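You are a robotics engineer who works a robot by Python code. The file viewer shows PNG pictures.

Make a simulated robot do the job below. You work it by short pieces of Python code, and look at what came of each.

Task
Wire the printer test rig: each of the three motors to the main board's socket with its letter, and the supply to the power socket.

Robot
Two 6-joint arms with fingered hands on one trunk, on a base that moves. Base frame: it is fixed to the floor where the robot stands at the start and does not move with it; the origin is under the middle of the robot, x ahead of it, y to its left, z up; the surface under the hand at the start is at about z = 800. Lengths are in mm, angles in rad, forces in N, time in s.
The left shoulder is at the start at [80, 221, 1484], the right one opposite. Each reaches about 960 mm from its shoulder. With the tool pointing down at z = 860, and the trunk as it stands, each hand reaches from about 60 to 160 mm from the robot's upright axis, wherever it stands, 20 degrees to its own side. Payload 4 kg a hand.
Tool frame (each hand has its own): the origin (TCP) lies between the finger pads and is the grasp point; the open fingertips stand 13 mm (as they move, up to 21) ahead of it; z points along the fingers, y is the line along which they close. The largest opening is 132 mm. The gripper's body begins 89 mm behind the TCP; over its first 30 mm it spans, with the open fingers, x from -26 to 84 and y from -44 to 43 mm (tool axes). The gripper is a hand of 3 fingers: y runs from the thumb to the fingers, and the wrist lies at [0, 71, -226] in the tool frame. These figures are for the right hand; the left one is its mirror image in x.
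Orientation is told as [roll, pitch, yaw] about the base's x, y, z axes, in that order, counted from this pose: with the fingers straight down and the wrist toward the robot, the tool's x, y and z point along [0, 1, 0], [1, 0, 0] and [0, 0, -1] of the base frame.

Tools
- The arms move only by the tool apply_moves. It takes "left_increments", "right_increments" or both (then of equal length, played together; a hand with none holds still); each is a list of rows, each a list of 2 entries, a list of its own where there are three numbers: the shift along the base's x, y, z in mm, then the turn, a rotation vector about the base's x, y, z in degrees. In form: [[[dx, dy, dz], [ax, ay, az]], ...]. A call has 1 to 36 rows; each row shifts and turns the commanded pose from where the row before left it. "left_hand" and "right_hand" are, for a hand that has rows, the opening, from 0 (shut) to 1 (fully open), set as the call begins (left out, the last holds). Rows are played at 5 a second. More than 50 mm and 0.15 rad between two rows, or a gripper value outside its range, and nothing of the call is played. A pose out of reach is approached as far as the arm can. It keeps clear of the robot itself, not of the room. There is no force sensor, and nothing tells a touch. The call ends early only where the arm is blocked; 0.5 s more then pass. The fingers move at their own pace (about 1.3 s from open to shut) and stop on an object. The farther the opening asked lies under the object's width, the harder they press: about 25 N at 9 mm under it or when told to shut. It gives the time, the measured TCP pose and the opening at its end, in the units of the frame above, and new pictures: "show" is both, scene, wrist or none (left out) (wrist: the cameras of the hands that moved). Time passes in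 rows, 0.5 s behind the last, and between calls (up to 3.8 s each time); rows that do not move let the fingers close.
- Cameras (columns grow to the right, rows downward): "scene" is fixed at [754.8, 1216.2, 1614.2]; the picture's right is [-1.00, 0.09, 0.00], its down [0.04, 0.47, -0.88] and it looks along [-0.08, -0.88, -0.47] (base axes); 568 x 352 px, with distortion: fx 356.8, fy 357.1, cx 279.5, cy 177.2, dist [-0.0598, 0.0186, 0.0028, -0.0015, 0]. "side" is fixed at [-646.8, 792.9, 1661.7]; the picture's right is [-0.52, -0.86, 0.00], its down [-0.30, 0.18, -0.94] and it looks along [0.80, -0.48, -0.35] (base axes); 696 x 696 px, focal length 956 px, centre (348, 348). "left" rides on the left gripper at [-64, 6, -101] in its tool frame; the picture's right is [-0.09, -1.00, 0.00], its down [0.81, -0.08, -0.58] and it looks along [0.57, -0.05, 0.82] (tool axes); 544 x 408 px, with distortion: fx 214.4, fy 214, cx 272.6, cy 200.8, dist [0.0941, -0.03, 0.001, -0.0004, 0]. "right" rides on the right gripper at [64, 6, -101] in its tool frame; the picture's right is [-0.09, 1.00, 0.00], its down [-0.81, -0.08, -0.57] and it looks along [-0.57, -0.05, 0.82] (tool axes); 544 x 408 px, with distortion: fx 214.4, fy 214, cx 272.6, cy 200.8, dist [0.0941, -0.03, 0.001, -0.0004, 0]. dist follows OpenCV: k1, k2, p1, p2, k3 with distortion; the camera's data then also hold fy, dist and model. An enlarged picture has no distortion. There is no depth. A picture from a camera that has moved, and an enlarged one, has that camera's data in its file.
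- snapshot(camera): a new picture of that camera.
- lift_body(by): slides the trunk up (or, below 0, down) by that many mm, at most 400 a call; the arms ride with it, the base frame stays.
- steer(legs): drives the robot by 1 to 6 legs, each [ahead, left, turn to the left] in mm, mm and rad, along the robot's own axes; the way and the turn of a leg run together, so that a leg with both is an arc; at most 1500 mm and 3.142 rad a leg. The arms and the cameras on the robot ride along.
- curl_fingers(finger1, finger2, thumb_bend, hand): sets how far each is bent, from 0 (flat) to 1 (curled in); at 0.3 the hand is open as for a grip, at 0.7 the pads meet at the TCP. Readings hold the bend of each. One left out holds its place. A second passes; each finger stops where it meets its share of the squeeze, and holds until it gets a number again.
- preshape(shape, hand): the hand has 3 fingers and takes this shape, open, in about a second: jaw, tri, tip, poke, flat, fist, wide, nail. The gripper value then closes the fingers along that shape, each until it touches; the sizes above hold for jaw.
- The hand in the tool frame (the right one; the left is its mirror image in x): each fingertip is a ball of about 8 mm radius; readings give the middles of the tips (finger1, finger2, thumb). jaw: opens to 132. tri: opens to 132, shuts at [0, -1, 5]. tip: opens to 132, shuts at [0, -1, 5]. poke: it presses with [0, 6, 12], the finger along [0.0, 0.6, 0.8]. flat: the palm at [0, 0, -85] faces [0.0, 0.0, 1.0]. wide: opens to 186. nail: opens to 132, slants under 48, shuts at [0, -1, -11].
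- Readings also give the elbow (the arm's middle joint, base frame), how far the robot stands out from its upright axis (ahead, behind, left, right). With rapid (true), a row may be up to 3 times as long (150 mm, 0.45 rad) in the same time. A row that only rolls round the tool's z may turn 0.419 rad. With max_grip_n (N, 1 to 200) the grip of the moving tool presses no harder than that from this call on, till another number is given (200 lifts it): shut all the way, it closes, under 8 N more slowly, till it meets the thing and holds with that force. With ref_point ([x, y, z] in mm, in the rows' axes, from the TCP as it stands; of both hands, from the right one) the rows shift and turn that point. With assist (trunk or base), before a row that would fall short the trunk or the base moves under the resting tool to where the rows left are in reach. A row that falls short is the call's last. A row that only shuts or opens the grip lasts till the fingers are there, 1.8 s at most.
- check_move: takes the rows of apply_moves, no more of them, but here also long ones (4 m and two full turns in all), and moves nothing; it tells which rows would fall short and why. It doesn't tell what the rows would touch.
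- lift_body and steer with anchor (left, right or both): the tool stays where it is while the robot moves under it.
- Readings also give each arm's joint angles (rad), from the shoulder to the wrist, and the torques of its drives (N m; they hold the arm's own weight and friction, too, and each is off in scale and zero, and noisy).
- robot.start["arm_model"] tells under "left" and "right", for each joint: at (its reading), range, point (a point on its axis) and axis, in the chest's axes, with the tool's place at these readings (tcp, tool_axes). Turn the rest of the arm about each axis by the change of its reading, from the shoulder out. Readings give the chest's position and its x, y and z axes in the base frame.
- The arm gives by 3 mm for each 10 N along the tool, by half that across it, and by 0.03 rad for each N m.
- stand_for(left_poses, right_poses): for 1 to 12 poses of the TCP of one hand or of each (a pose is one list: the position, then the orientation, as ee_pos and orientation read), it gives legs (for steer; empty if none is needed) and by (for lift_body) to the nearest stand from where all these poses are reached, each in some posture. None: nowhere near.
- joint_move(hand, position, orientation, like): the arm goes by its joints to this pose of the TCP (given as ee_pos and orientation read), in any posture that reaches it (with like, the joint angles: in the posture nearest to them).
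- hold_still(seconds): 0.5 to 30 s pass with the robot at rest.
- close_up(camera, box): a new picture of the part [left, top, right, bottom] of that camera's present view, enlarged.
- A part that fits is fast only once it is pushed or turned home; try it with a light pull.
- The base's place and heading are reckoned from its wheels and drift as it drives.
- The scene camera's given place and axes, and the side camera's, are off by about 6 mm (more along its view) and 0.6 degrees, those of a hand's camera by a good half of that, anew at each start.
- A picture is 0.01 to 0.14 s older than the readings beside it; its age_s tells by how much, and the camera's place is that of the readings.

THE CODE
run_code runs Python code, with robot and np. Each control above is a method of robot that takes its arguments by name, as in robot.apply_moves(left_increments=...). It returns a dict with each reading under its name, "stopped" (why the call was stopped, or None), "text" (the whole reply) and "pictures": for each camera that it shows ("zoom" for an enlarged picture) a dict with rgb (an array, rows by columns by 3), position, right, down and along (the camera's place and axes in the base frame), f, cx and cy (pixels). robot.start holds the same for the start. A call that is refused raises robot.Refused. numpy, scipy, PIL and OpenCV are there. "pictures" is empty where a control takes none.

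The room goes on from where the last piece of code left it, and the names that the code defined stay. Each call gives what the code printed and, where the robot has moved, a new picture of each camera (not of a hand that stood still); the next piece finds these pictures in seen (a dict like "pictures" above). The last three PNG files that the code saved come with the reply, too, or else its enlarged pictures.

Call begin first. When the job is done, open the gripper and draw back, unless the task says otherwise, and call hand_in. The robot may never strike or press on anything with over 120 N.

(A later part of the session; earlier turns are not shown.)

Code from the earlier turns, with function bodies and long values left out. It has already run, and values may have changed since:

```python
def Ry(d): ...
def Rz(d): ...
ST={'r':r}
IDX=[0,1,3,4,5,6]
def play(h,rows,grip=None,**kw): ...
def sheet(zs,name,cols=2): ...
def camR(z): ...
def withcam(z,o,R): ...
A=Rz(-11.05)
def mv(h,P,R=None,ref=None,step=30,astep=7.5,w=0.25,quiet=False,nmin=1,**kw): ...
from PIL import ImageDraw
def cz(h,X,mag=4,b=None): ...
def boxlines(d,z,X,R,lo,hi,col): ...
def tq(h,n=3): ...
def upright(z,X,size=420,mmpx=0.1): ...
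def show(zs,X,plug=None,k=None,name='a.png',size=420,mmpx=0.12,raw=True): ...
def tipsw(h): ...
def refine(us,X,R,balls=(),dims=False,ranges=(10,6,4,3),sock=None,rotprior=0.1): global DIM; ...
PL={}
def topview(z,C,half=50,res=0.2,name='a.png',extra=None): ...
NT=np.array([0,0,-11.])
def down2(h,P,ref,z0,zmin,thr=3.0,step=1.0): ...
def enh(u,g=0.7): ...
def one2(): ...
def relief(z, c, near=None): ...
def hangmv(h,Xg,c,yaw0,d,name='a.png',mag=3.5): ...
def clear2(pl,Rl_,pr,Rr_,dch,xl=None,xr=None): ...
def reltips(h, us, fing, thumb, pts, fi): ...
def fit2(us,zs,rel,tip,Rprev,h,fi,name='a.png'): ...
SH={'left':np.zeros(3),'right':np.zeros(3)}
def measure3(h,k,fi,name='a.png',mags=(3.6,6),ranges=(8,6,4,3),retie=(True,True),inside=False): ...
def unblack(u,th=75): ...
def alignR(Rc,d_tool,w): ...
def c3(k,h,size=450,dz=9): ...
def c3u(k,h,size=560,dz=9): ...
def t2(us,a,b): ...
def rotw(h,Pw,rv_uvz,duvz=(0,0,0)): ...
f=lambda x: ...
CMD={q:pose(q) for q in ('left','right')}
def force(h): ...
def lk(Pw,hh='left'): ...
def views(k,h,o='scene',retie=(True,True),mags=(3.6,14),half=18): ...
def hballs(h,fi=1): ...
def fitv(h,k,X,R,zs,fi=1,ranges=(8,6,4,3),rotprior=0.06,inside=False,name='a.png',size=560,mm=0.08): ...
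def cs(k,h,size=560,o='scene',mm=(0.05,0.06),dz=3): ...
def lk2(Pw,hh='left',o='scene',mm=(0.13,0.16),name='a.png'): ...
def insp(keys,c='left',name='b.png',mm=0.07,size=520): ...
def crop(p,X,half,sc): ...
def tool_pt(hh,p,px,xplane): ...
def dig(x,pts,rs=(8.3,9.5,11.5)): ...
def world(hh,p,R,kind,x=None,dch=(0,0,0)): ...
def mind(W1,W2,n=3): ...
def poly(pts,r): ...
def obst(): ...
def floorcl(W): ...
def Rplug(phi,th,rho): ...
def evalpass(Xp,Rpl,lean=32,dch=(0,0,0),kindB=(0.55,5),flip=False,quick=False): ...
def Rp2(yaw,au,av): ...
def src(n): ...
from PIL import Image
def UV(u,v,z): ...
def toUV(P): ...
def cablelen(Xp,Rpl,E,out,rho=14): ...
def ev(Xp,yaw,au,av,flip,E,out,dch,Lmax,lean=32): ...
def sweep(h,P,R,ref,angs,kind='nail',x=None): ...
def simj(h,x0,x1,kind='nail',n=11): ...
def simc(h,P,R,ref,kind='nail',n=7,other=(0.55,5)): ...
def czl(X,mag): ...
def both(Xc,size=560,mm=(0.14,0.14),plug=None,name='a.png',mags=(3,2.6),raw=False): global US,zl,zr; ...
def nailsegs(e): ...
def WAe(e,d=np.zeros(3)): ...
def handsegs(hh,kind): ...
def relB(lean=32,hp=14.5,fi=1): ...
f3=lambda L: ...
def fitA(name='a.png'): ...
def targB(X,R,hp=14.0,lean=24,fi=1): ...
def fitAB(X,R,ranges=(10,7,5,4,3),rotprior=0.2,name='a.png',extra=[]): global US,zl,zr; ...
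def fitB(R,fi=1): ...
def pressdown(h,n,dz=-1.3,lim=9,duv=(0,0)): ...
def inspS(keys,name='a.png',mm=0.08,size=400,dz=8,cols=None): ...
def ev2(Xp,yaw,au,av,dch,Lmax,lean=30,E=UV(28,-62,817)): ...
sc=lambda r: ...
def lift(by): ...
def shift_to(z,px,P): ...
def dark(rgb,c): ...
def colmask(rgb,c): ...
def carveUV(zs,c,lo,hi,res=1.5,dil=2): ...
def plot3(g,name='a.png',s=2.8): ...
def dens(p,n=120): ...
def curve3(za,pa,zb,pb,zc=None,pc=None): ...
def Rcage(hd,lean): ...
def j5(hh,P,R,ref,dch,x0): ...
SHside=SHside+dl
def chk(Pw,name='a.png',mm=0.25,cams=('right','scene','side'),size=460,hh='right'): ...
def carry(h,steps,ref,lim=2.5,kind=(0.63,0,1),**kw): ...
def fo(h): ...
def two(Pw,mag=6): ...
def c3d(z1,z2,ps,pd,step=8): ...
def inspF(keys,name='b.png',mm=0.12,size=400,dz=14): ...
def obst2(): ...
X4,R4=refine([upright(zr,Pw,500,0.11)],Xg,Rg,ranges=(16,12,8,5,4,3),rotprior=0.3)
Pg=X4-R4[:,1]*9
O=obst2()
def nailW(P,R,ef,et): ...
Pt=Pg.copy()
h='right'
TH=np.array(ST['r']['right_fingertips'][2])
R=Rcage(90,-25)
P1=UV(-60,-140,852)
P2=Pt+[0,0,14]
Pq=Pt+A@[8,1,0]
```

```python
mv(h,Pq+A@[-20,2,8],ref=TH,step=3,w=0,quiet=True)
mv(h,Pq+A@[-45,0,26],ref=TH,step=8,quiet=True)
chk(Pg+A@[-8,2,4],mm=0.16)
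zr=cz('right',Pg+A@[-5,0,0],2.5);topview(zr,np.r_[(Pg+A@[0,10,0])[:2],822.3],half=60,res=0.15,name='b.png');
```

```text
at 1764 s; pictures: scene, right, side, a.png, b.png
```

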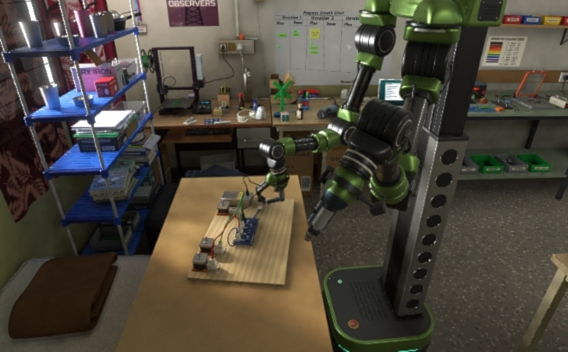

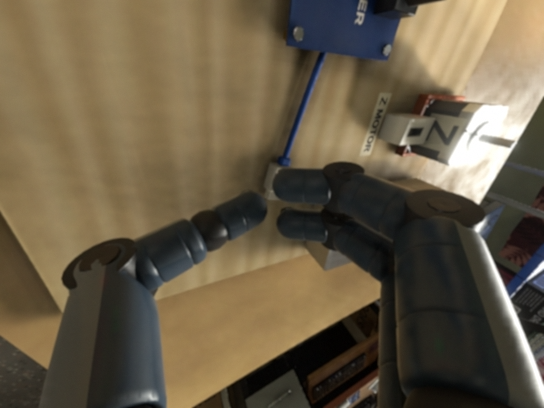

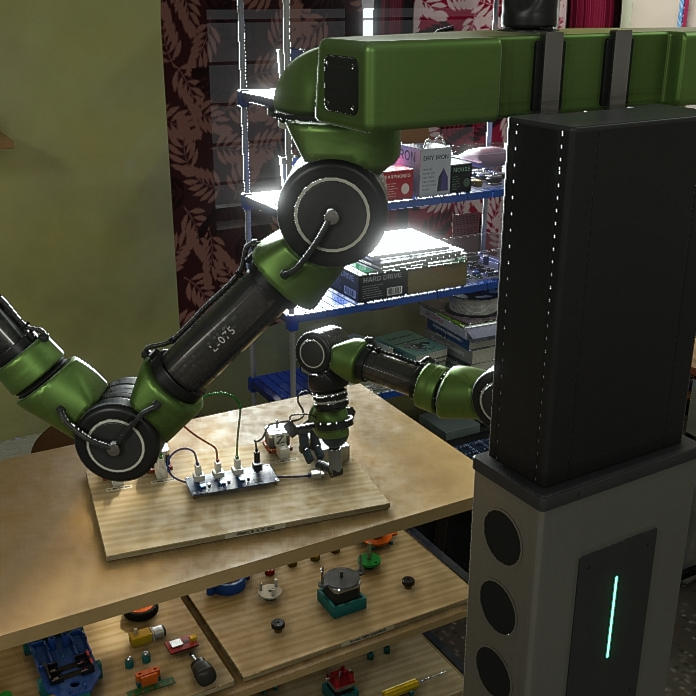

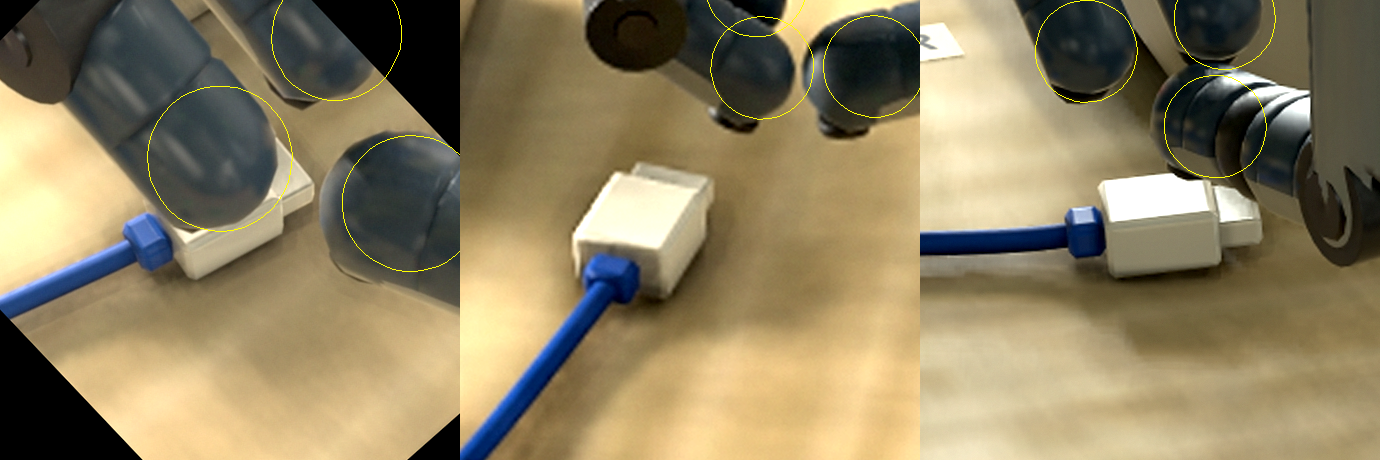

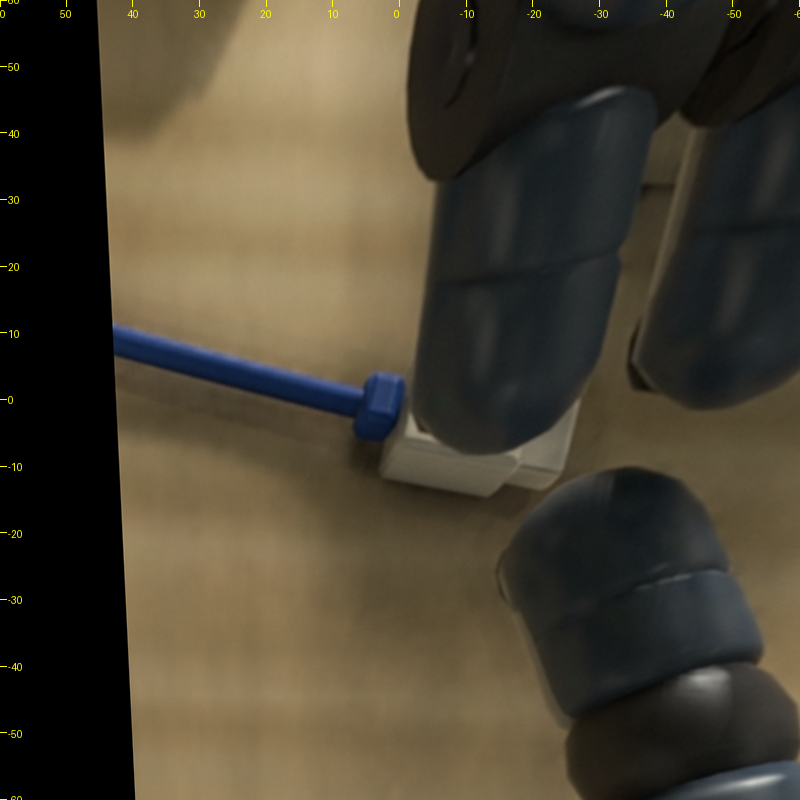

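```python
mv(h,UV(-62,-165,860),ref=TH,step=10,quiet=True)
def zs3(Pw,hh='right',mg=4):
    z1=cz('scene',Pw-SH['scene'],20);z1=withcam(z1,z1['position']+SH['scene'],camR(z1));z2=cz('side',Pw-SHside,20);z2=withcam(z2,z2['position']+SHside,camR(z2))
    return [cz(hh,Pw,mg),z1,z2]
Xg=UV(-22.5,-144,818);Rg=Rz(11)@R4
zs=zs3(Xg-Rg[:,1]*8)
X5,R5=refine([upright(zs[0],Xg,500,0.11)],Xg,Rg,[],ranges=(20,14,10,7,5,4,3),rotprior=0.25)
print(toUV(X5),R5,np.degrees(np.arctan2(-R5[1,1],-R5[0,1])))
show(zs,X5-R5[:,1]*6,(X5,R5),None,'a.png',420,0.12);
x0=np.array(ST['r']['right_joint angles'])[IDX]
for dz in (0,30,60,100):
    print(dz,[j5('right',Pg+[0,0,2],Rcage(hd_,0),NT,(0,0,dz),x0) for hd_ in (66,80,90)],[j5('right',UV(-60,-135,835),Rcage(hd_,0),NT,(0,0,dz),x0) for hd_ in (66,80,90)])
```

```text
edges [104] median res px 0.24 
[ -25.91 -143.27  822.93] [[ 0.83 -0.45 -0.34]
 [-0.45 -0.89  0.07]
 [-0.33  0.1  -0.94]] 63.18918538551125
0 [(0.7, -1.85), (0.59, -1.89), (0.53, -1.9)] [(1.03, -1.98), (0.97, -2.05), (0.93, -2.09)]
30 [(0.41, -1.68), None, None] [(0.89, -1.88), (0.82, -1.94), (0.78, -1.98)]
60 [None, None, None] [(0.72, -1.77), (0.61, -1.81), (0.55, -1.83)]
100 [None, None, None] [None, None, None]
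at 1765 s; pictures: scene, right, side, a.png
```

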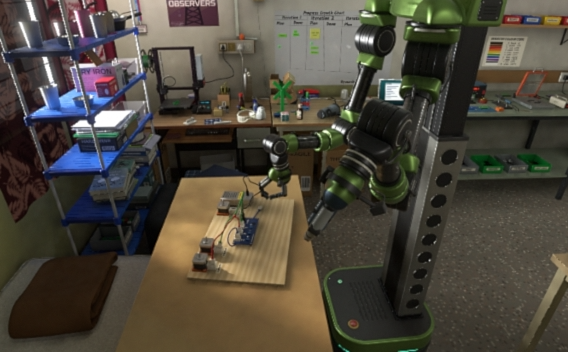

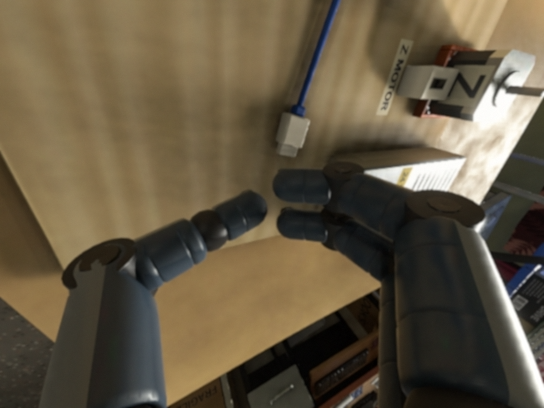

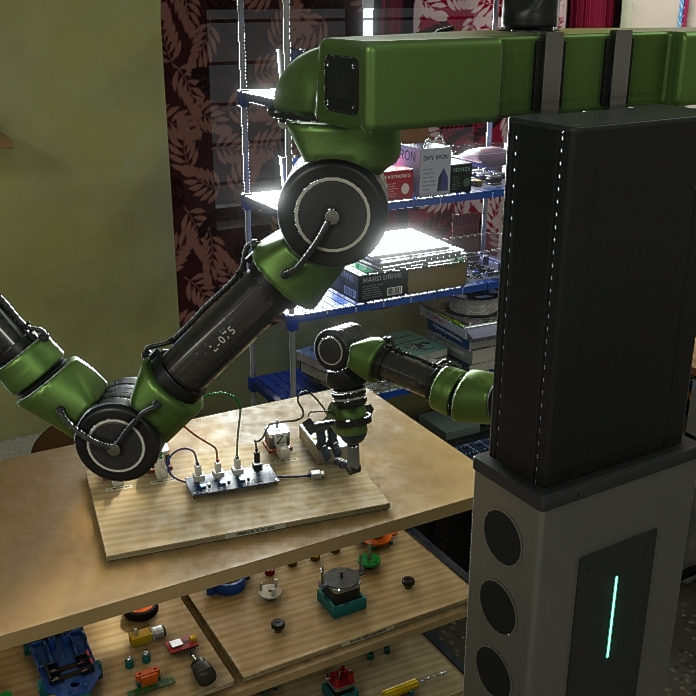

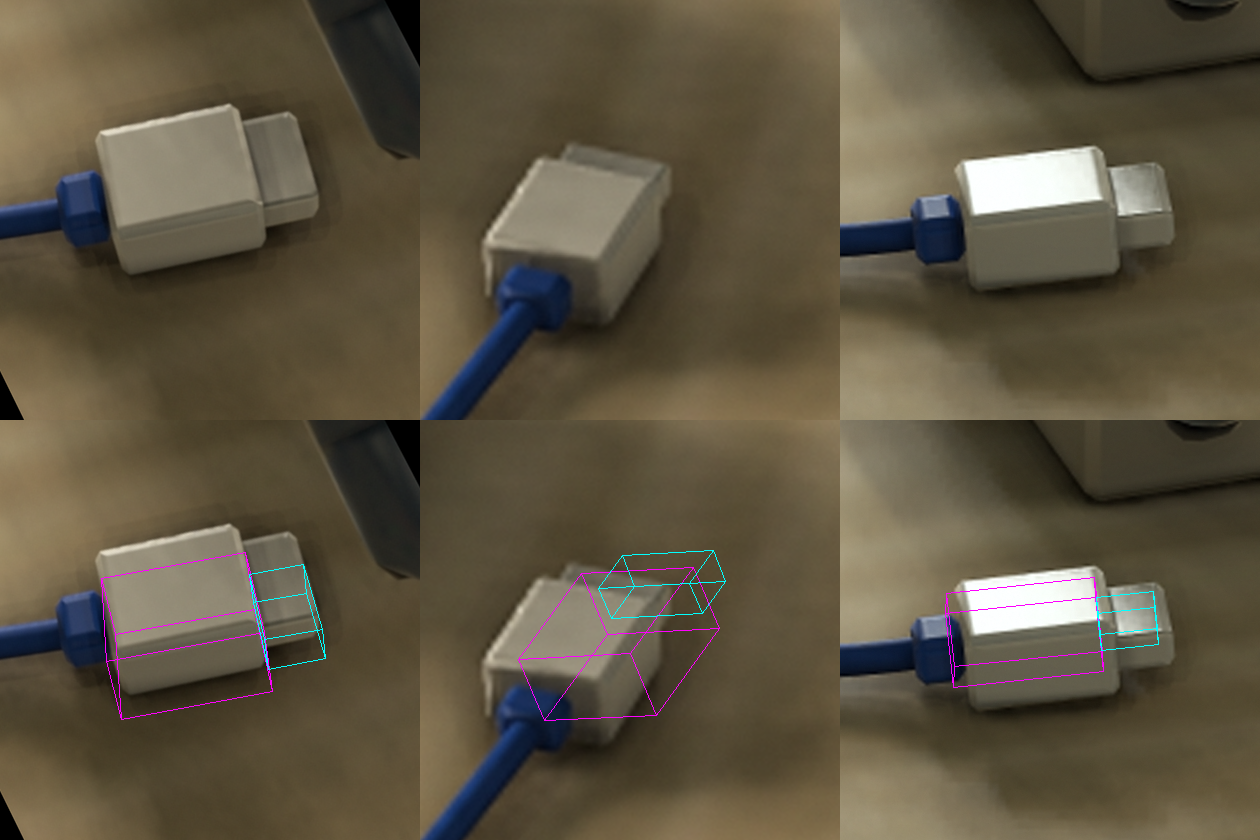

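```python
def plugR(hd,roll,pitch=0): return Rcage(hd,roll)@Ry(pitch)@np.array([[0,-1.,0],[1,0,0],[0,0,1]])
best=[]
for roll in (-8,-16):
    Xg=UV(-20.5,-144.5,820.5);Rg=plugR(64,roll,0)
    X5,R5=refine([upright(z,Xg,500,0.11) for z in zs[1:]],Xg,Rg,[],ranges=(16,12,9,7,5,4,3),rotprior=0.25)
    print(toUV(X5),R5,np.degrees(np.arctan2(-R5[1,1],-R5[0,1])))
X6,R6=refine([upright(zs[0],X5,500,0.11)],X5,R5,[],ranges=(16,12,9,7,5,4,3),rotprior=0.1);print(toUV(X6),R6)
a=show(zs,X5-R5[:,1]*6,(X5,R5),None,'a.png',420,0.10,raw=False);a=show(zs,X5-R5[:,1]*6,(X6,R6),None,'b.png',420,0.10,raw=False);
```

```text
edges [144, 137] median res px 0.47 
[ -19.4  -145.52  818.51] [[ 0.92 -0.39  0.02]
 [-0.39 -0.92 -0.09]
 [ 0.06  0.07 -1.  ]] 66.78699304711994
edges [145, 137] median res px 0.47 
[ -19.4  -145.52  818.51] [[ 0.92 -0.39  0.02]
 [-0.39 -0.92 -0.08]
 [ 0.05  0.07 -1.  ]] 66.80307187603088
edges [152] median res px 0.45 
[ -21.79 -144.36  822.61] [[ 0.91 -0.41 -0.  ]
 [-0.41 -0.91 -0.1 ]
 [ 0.04  0.1  -0.99]]
at 1765 s; pictures: a.png, b.png
```

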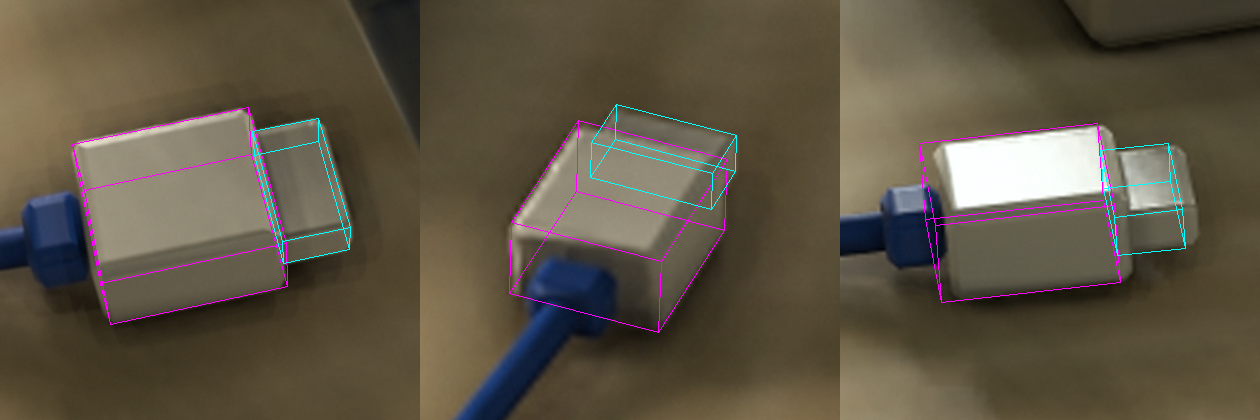

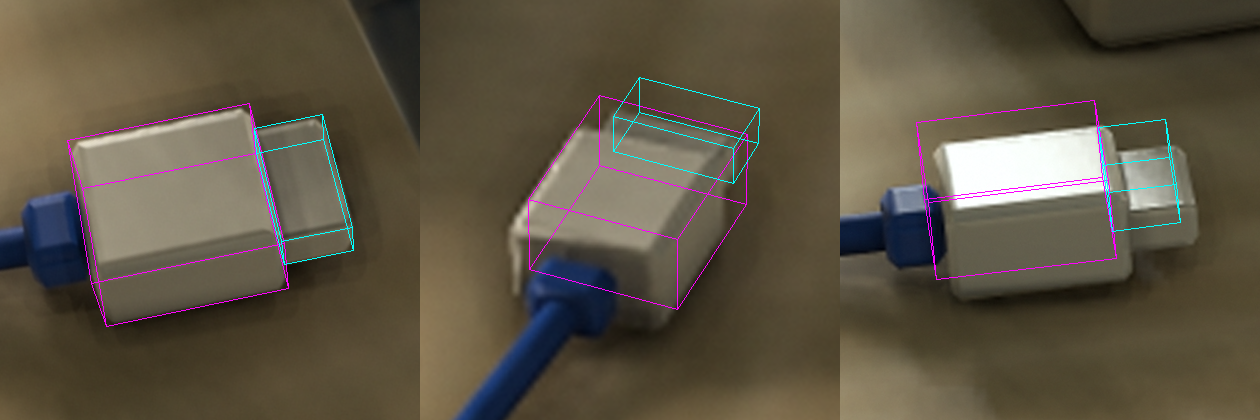

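```python
zr=cz('right',UV(10,-140,825),2.5);z1,z2=two(UV(10,-150,830),16)
ims=[]
for z in (zr,z1,z2):
    im=Image.fromarray(enh(upright(z,UV(14,-152,830),460,0.2),0.8));u=upright(z,UV(14,-152,830),460,0.2);d=ImageDraw.Draw(im)
    boxlines(d,u,UV(18,-152,813.3),A,(0,-60,0),(60,0,31.7),(255,0,255));ims.append(np.array(im))
sheet(ims,'a.png',3)
def boxd(W,lo=np.array([18,-212,813.3]),hi=np.array([140,-152,845])):
    o=[]
    for n,v in W.items():
        o.append((round(min(np.linalg.norm(np.maximum(0,np.maximum(lo-toUV(a+(b-a)*t),toUV(a+(b-a)*t)-hi)))-r for a,b,r in v for t in np.linspace(0,1,9)),1),n))
    return sorted(o)[0]
hd=66.8
for back in (9,11):
  Pg=X5-R5[:,1]*back;Pg[2]=824
  for dy in (0,8,16,24):
    print(back,dy,[(ln,ef,float(boxd(nailW(Pg,Rcage(hd+dy,ln),ef,ef))[0])) for ln in (0,-5,-10) for ef in (4,8)])
```

```text
9 0 [(0, 4, -9.5), (0, 8, -9.5), (-5, 4, -7.8), (-5, 8, -9.5), (-10, 4, -5.7), (-10, 8, -8.2)]
9 8 [(0, 4, -9.1), (0, 8, -9.3), (-5, 4, -8.8), (-5, 8, -9.1), (-10, 4, -7.5), (-10, 8, -8.8)]
9 16 [(0, 4, -3.7), (0, 8, -3.4), (-5, 4, -3.8), (-5, 8, -3.5), (-10, 4, -3.8), (-10, 8, -3.6)]
9 24 [(0, 4, 1.6), (0, 8, 2.1), (-5, 4, 1.4), (-5, 8, 2.0), (-10, 4, 1.1), (-10, 8, 1.8)]
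11 0 [(0, 4, -9.5), (0, 8, -9.5), (-5, 4, -8.2), (-5, 8, -9.5), (-10, 4, -6.1), (-10, 8, -8.6)]
11 8 [(0, 4, -7.1), (0, 8, -7.3), (-5, 4, -6.9), (-5, 8, -7.1), (-10, 4, -6.3), (-10, 8, -6.9)]
11 16 [(0, 4, -1.7), (0, 8, -1.5), (-5, 4, -1.8), (-5, 8, -1.6), (-10, 4, -1.9), (-10, 8, -1.7)]
11 24 [(0, 4, 3.6), (0, 8, 3.8), (-5, 4, 3.3), (-5, 8, 3.9), (-10, 4, 3.0), (-10, 8, 3.8)]
at 1765 s; pictures: a.png
```

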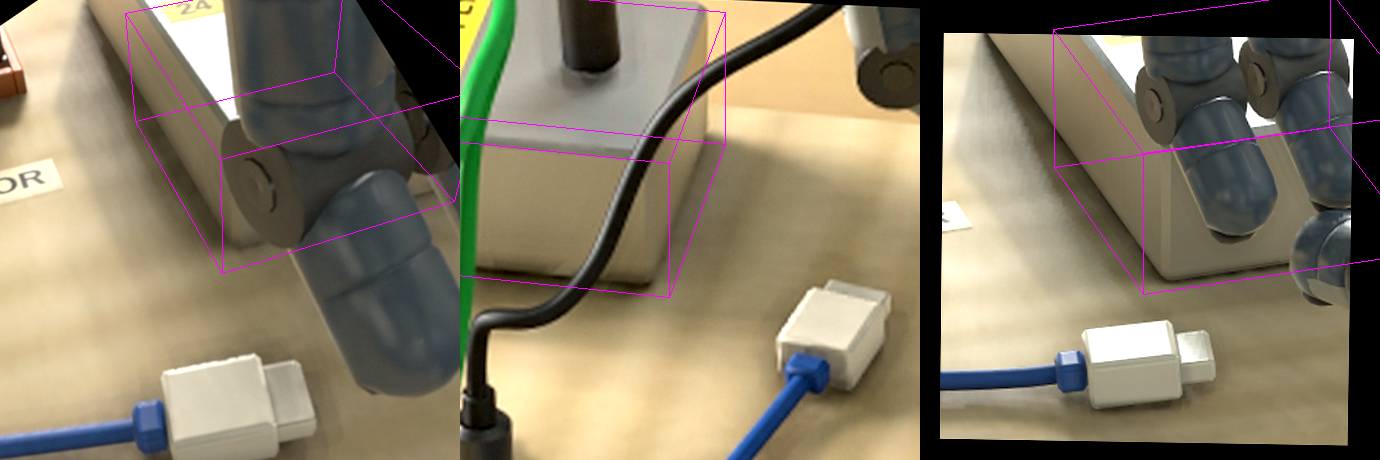

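```python
lo_,hi_=np.array([21.5,-217,813.3]),np.array([140,-157,845.5])
ims=[]
for z in (zr,z1,z2):
    u=upright(z,UV(14,-152,830),460,0.2);im=Image.fromarray(enh(u,0.8));d=ImageDraw.Draw(im)
    boxlines(d,u,UV(21.5,-157,813.3),A,(0,-60,0),(60,0,32.2),(255,0,255));ims.append(np.array(im))
sheet(ims,'a.png',3)
for back in (9,10.5):
  Pg=X5-R5[:,1]*back;Pg[2]=824
  for dy in (0,6,12,18):
    print(back,dy,[(ln,ef,float(boxd(nailW(Pg,Rcage(hd+dy,ln),ef,ef),lo_,hi_)[0])) for ln in (0,-5) for ef in (4,8)])
Pg=X5-R5[:,1]*10;R=Rcage(hd+13,-3)
for P in (UV(-62,-135,848),UV(-40,-135,845),np.r_[Pg[:2],842],np.r_[Pg[:2],824]):
    W=nailW(P,R,9,9);print(toUV(P).round(),boxd(W,lo_,hi_),f3(mind(W,{'black':O['black']},3)),j5('right',P,R,NT,(0,0,0),x0))
```

```text
9 0 [(0, 4, -7.8), (0, 8, -9.5), (-5, 4, -5.5), (-5, 8, -7.6)]
9 6 [(0, 4, -5.4), (0, 8, -5.8), (-5, 4, -4.6), (-5, 8, -5.4)]
9 12 [(0, 4, -1.3), (0, 8, -1.3), (-5, 4, -1.1), (-5, 8, -1.3)]
9 18 [(0, 4, 2.7), (0, 8, 3.0), (-5, 4, 2.7), (-5, 8, 2.9)]
10.5 0 [(0, 4, -7.4), (0, 8, -8.7), (-5, 4, -5.4), (-5, 8, -7.3)]
10.5 6 [(0, 4, -4.0), (0, 8, -4.3), (-5, 4, -3.4), (-5, 8, -4.0)]
10.5 12 [(0, 4, 0.2), (0, 8, 0.2), (-5, 4, 0.3), (-5, 8, 0.2)]
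10.5 18 [(0, 4, 4.1), (0, 8, 4.5), (-5, 4, 4.2), (-5, 8, 4.3)]
[ -62. -135.  848.] (np.float64(37.7), 'f2') [(4.4, 'palm', 'black'), (7.1, 'f1', 'black'), (8.4, 'cam', 'black')] (1.1, -2.08)
[ -40. -135.  845.] (np.float64(17.6), 'f2') [(-12.4, 'cam', 'black'), (-9.2, 'palm', 'black'), (-2.5, 'f1', 'black')] (0.98, -2.04)
[ -17. -136.  842.] (np.float64(4.3), 'f2') [(-19.1, 'palm', 'black'), (-10.6, 'cam', 'black'), (-9.2, 'neck', 'black')] (0.84, -1.99)
[ -17. -136.  824.] (np.float64(0.4), 'f2') [(-21.8, 'neck', 'black'), (-19.8, 'palm', 'black'), (-17.4, 'cam', 'black')] (0.74, -1.92)
at 1765 s; pictures: a.png
```

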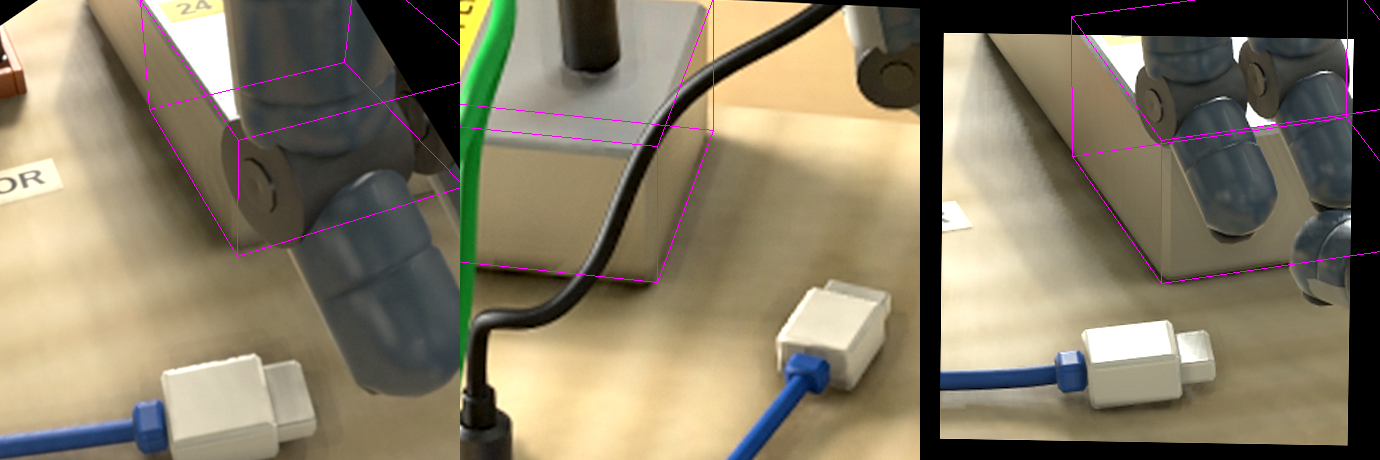

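```python
lift(14)
play(h,[[[0,0,0],[0,0,0]]],grip=0.23);print(ST['r']['right_fingertips'])
Pg=X5-R5[:,1]*10.3
hdp=hd+16
Rp=Rcage(hdp,-3)
yb=Rp[:,1].copy();yb[2]=0
Pg=Pg+yb*0.5
x0=np.array(ST['r']['right_joint angles'])[IDX]
steps=[(UV(-60,-138,845),Rcage(hdp,-18)),(UV(-38,-136,841),Rcage(hdp,-12)),(np.r_[Pg[:2],839],Rcage(hdp,-6))]
for P,R in steps+[(np.r_[Pg[:2],822],Rp)]:print(j5('right',P,R,NT,(0,0,0),x0))
for P,R in steps: mv(h,P,R,ref=NT,step=6,astep=2.5)
chk(Pg+[0,0,10],mm=0.22);two(UV(0,-110,890),6);import shutil;shutil.copy('a.png','b.png');chk(Pg+[0,0,10],mm=0.22)
```

```text
None [ 166.1   40.7 1452. ]
[[12.1, 22.7, -10.6], [-11.8, 23.1, -10.3], [0.7, -24.2, -12.2]]
(1.3, -1.91)
(1.09, -1.93)
(0.83, -1.92)
(0.61, -1.85)
right pinch [682.51  33.16 830.19] read-cmd [-0.55  0.16  0.46] q [-0.461, 0.272, 0.0, 1.325, 0.218, -1.911, 0.614]
right pinch [702.87  31.2  825.79] read-cmd [-0.72  0.72  0.56] q [-0.41, 0.396, 0.0, 1.127, 0.262, -1.937, 0.572]
right pinch [722.17  27.69 823.44] read-cmd [-0.83  0.14  0.24] q [-0.372, 0.545, 0.0, 0.871, 0.284, -1.934, 0.522]
at 1771 s; pictures: scene, right, left, side, b.png, a.png
```

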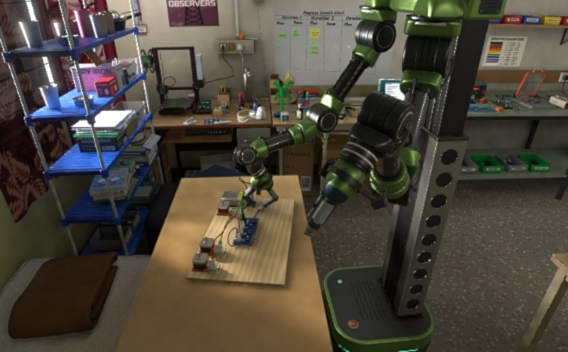

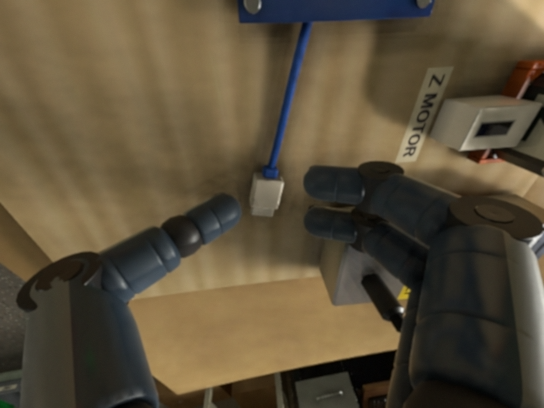

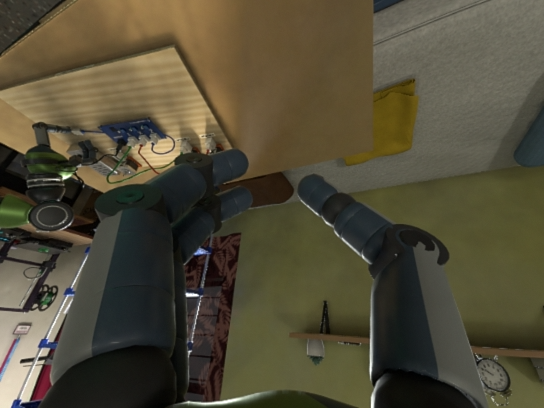

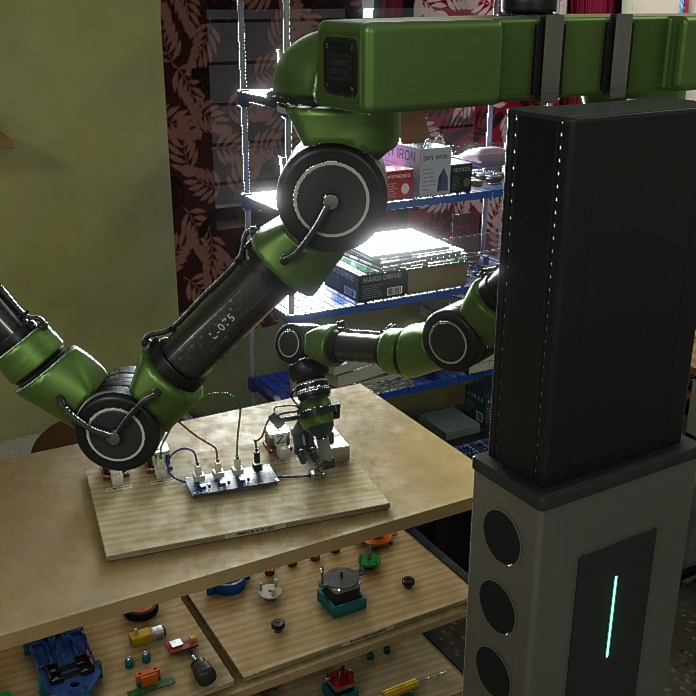

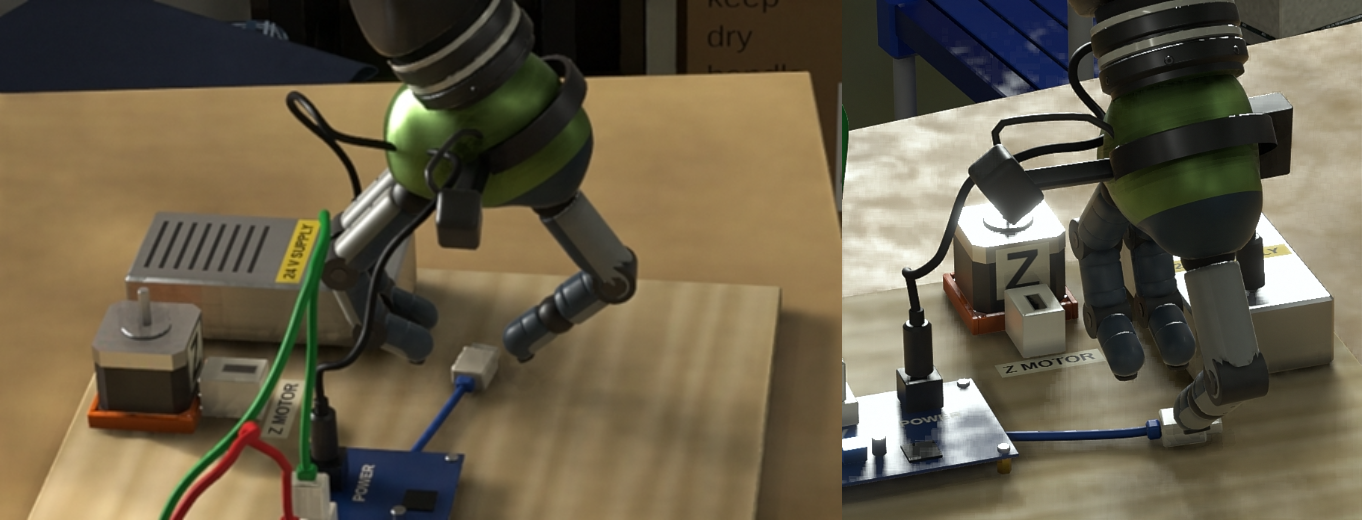

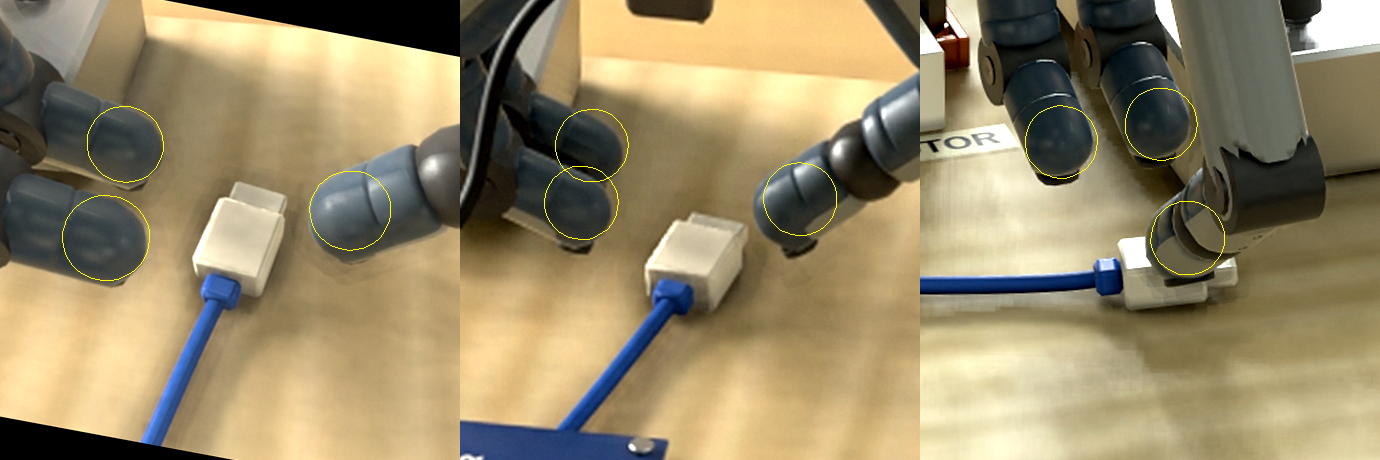

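```python
zr=cz('right',X5-R5[:,1]*8,5)
X6,R6=refine([upright(zr,X5-R5[:,1]*8,500,0.11)],X5,R5,[],ranges=(16,12,9,7,5,4,3),rotprior=0.1)
o=zr['position'];X6=o+(X6-o)*(818.3-o[2])/(X6[2]-o[2]);print(toUV(X6),toUV(X5),np.degrees(np.arctan2(-R6[1,1],-R6[0,1])))
Pg=X6-R6[:,1]*10.3+yb*0.5
mv(h,np.r_[Pg[:2],831],Rp,ref=NT,step=4,astep=1.5)
zz=down2(h,Pg,NT,827,819,thr=3.0)
chk(Pg+[0,0,10],mm=0.2)
```

```text
edges [152] median res px 0.09 
[ -20.87 -146.92  818.3 ] [ -19.4  -145.52  818.51] 66.2102112308568
right pinch [720.27  26.89 815.4 ] read-cmd [1.24 0.98 0.28] q [-0.36, 0.599, 0.0, 0.749, 0.302, -1.916, 0.496]
z 826.0 F [-0.49  0.3  -0.2 ]
z 825.0 F [-0.05 -0.03 -0.87]
z 824.0 F [-0.32  0.51 -0.1 ]
z 823.0 F [-0.11 -0.34  2.2 ]
z 822.0 F [-0.13 -0.58  2.31]
z 821.0 F [-1.49 -0.96  3.76]
at 1777 s; pictures: scene, right, side, a.png
```

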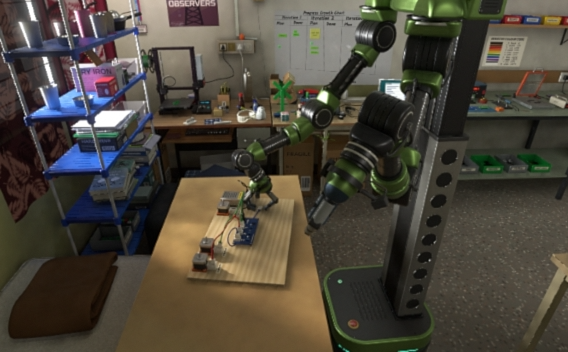

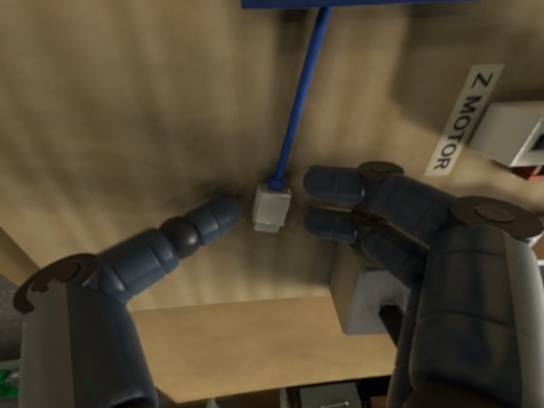

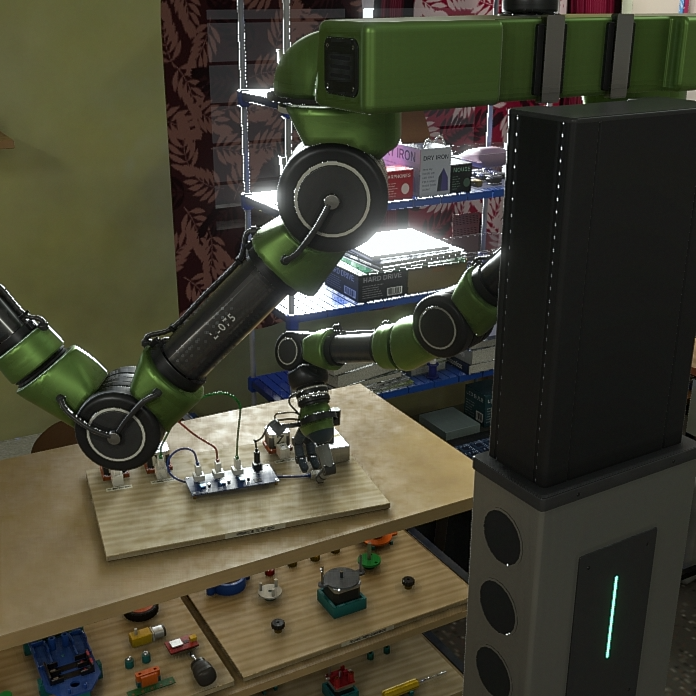

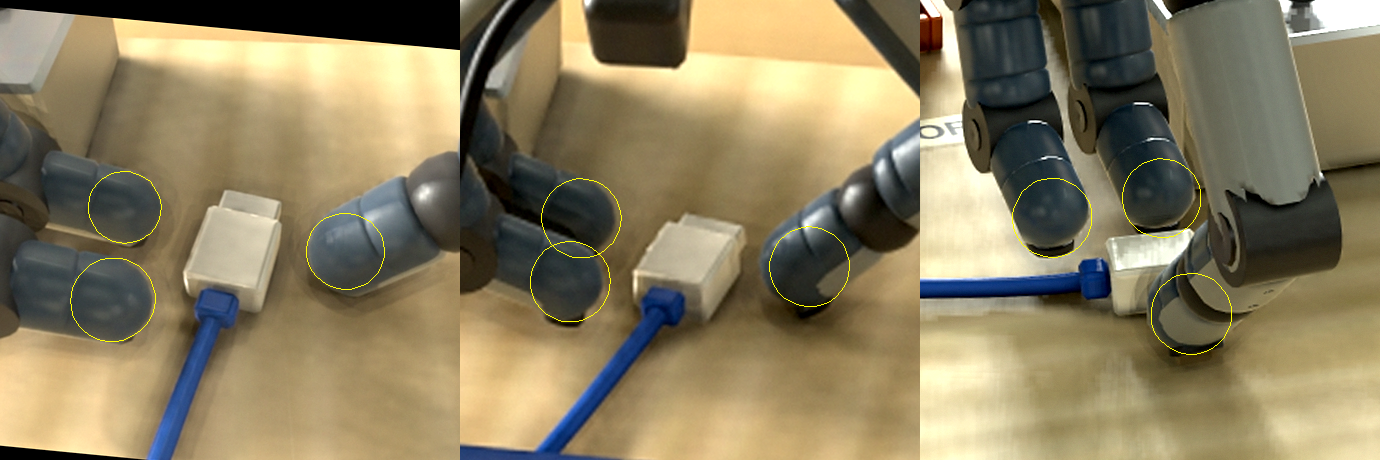

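```python
zr=cz('right',X6-R6[:,1]*8,5)
X7,R7=refine([upright(zr,X6-R6[:,1]*8,500,0.11)],X6,R6,tipsw('right'),ranges=(12,9,7,5,4,3),rotprior=0.1)
p,Rc=CMD[h];print('in hand',Rc.T@(X7-p),'centre',Rc.T@(X7-R7[:,1]*9-p))
cx_=(Rc.T@(X7-R7[:,1]*9-p))[0]
if abs(cx_+0.3)>0.8:
    Pg=Pg+Rc[:,0]*np.clip(cx_+0.3,-2,2);mv(h,[Pg[0],Pg[1],zz+0.5],ref=NT,w=0,quiet=True)
r=play(h,[[[0,0,0],[0,0,0]]],grip=0.0,max_grip_n=7)
print(ST['r'][h+'_fingertips'],ST['r'][h+'_opening'])
mv(h,[Pg[0],Pg[1],zz+14],ref=NT,step=5,w=0,quiet=True);print(ST['r'][h+'_fingertips'],ST['r'][h+'_opening'])
chk(Pg+[0,0,14],mm=0.16,name='b.png');XA,RA_=fitA()
```

```text
edges [147] median res px 0.06 
in hand [ -6.26  -3.34 -12.21] centre [  2.35  -0.76 -11.7 ]
[[12.3, 11.8, -10.6], [-11.9, 12.9, -11.0], [-0.5, -14.5, -12.7]] 11.5
[[12.3, 11.8, -10.6], [-11.9, 12.9, -11.0], [-0.5, -14.5, -12.7]] 11.2
edges [73] median res px 0.33 
in A [ -9.2   -1.9  -11.09] [-8.74 -1.    5.12]
at 1780 s; pictures: scene, right, side, b.png, a.png
```

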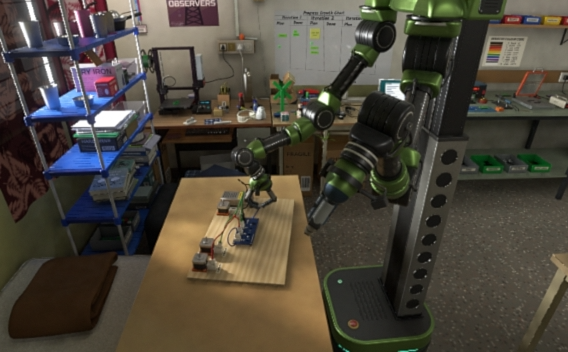

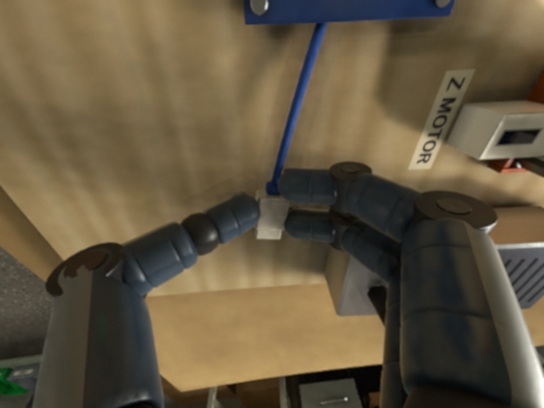

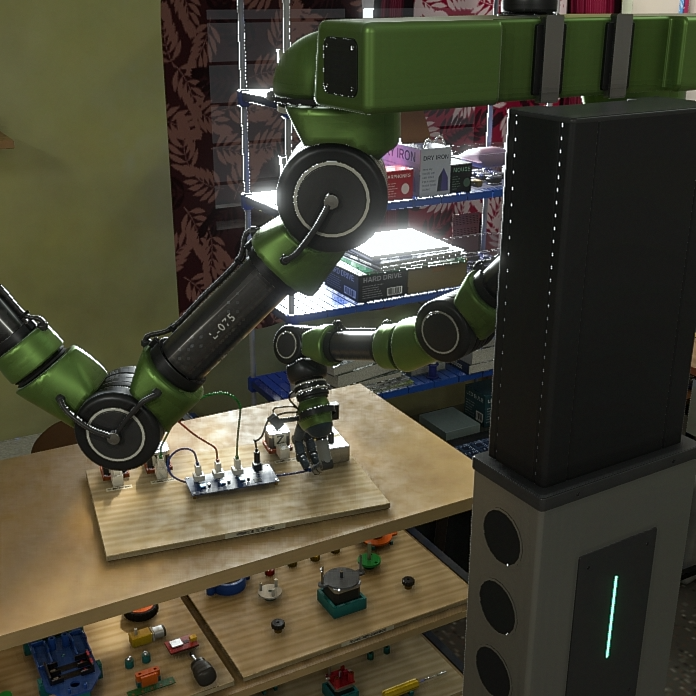

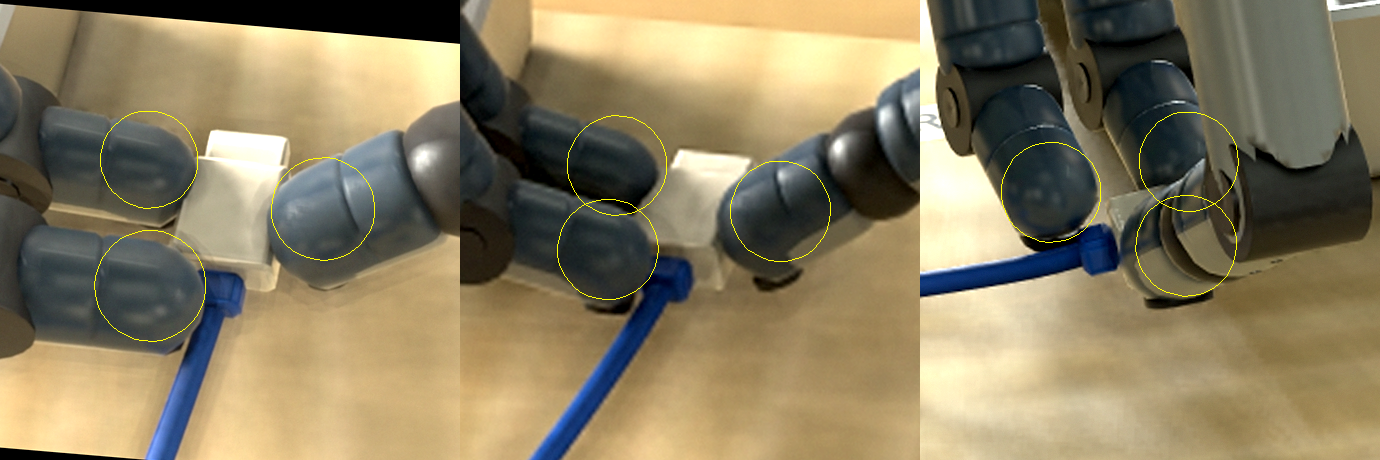

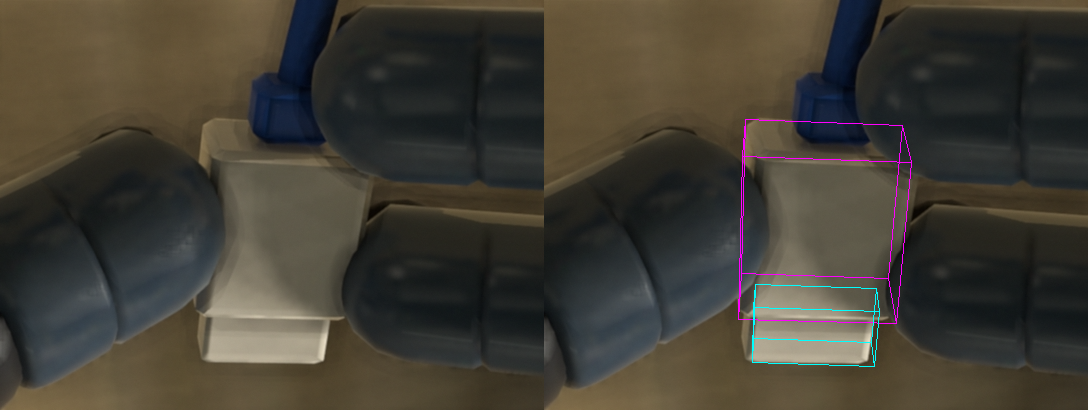

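```python
p,Rc=CMD[h];HA2=(Rc.T@(XA-p),Rc.T@RA_)
def blueview(name='a.png'):
    out=[]
    for Pw in (UV(45,90,850),UV(-20,-120,830)):
        for c,sh in (('scene',SH['scene']),('side',SHside)):
            z=cz(c,Pw-sh,8);z=withcam(z,z['position']+sh,camR(z));out.append(enh(upright(z,Pw,460,0.36),0.8))
    sheet(out,name,2)
x0=np.array(ST['r']['right_joint angles'])[IDX]
steps=[(UV(-35,-146,836),Rcage(72,-6)),(UV(-46,-161,836),Rcage(64,-8)),(UV(-51,-185,836),Rcage(62,-10))]
for P,R in steps: print(j5('right',P,R,HA2[0],(0,0,0),x0),boxd(world('right',P-R@HA2[0],R,'nail'),lo_,hi_),np.linalg.norm((P-UV(-4,-62,817)))-22.5)
blueview('b.png')
PL['t0']=tq(h,2)
for P,R in steps[:2]:
    mv(h,P,R,ref=HA2[0],step=3,astep=2,w=0,quiet=True);print(force(h),ST['r'][h+'_fingertips'])
blueview()
```

```text
(0.95, -1.9) (np.float64(14.8), 'f2') 69.03141537199123
(1.1, -1.88) (np.float64(22.2), 'f1') 86.70622692868746
(1.22, -1.89) (np.float64(26.7), 'f1') 110.53758867327679
[0.24 0.21 0.84] [[12.3, 11.8, -10.6], [-11.9, 12.9, -11.0], [-0.5, -14.5, -12.7]]
[-0.03  0.17  1.85] [[12.3, 11.8, -10.6], [-11.9, 12.9, -11.0], [-0.5, -14.5, -12.7]]
at 1787 s; pictures: scene, right, side, b.png, a.png
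```

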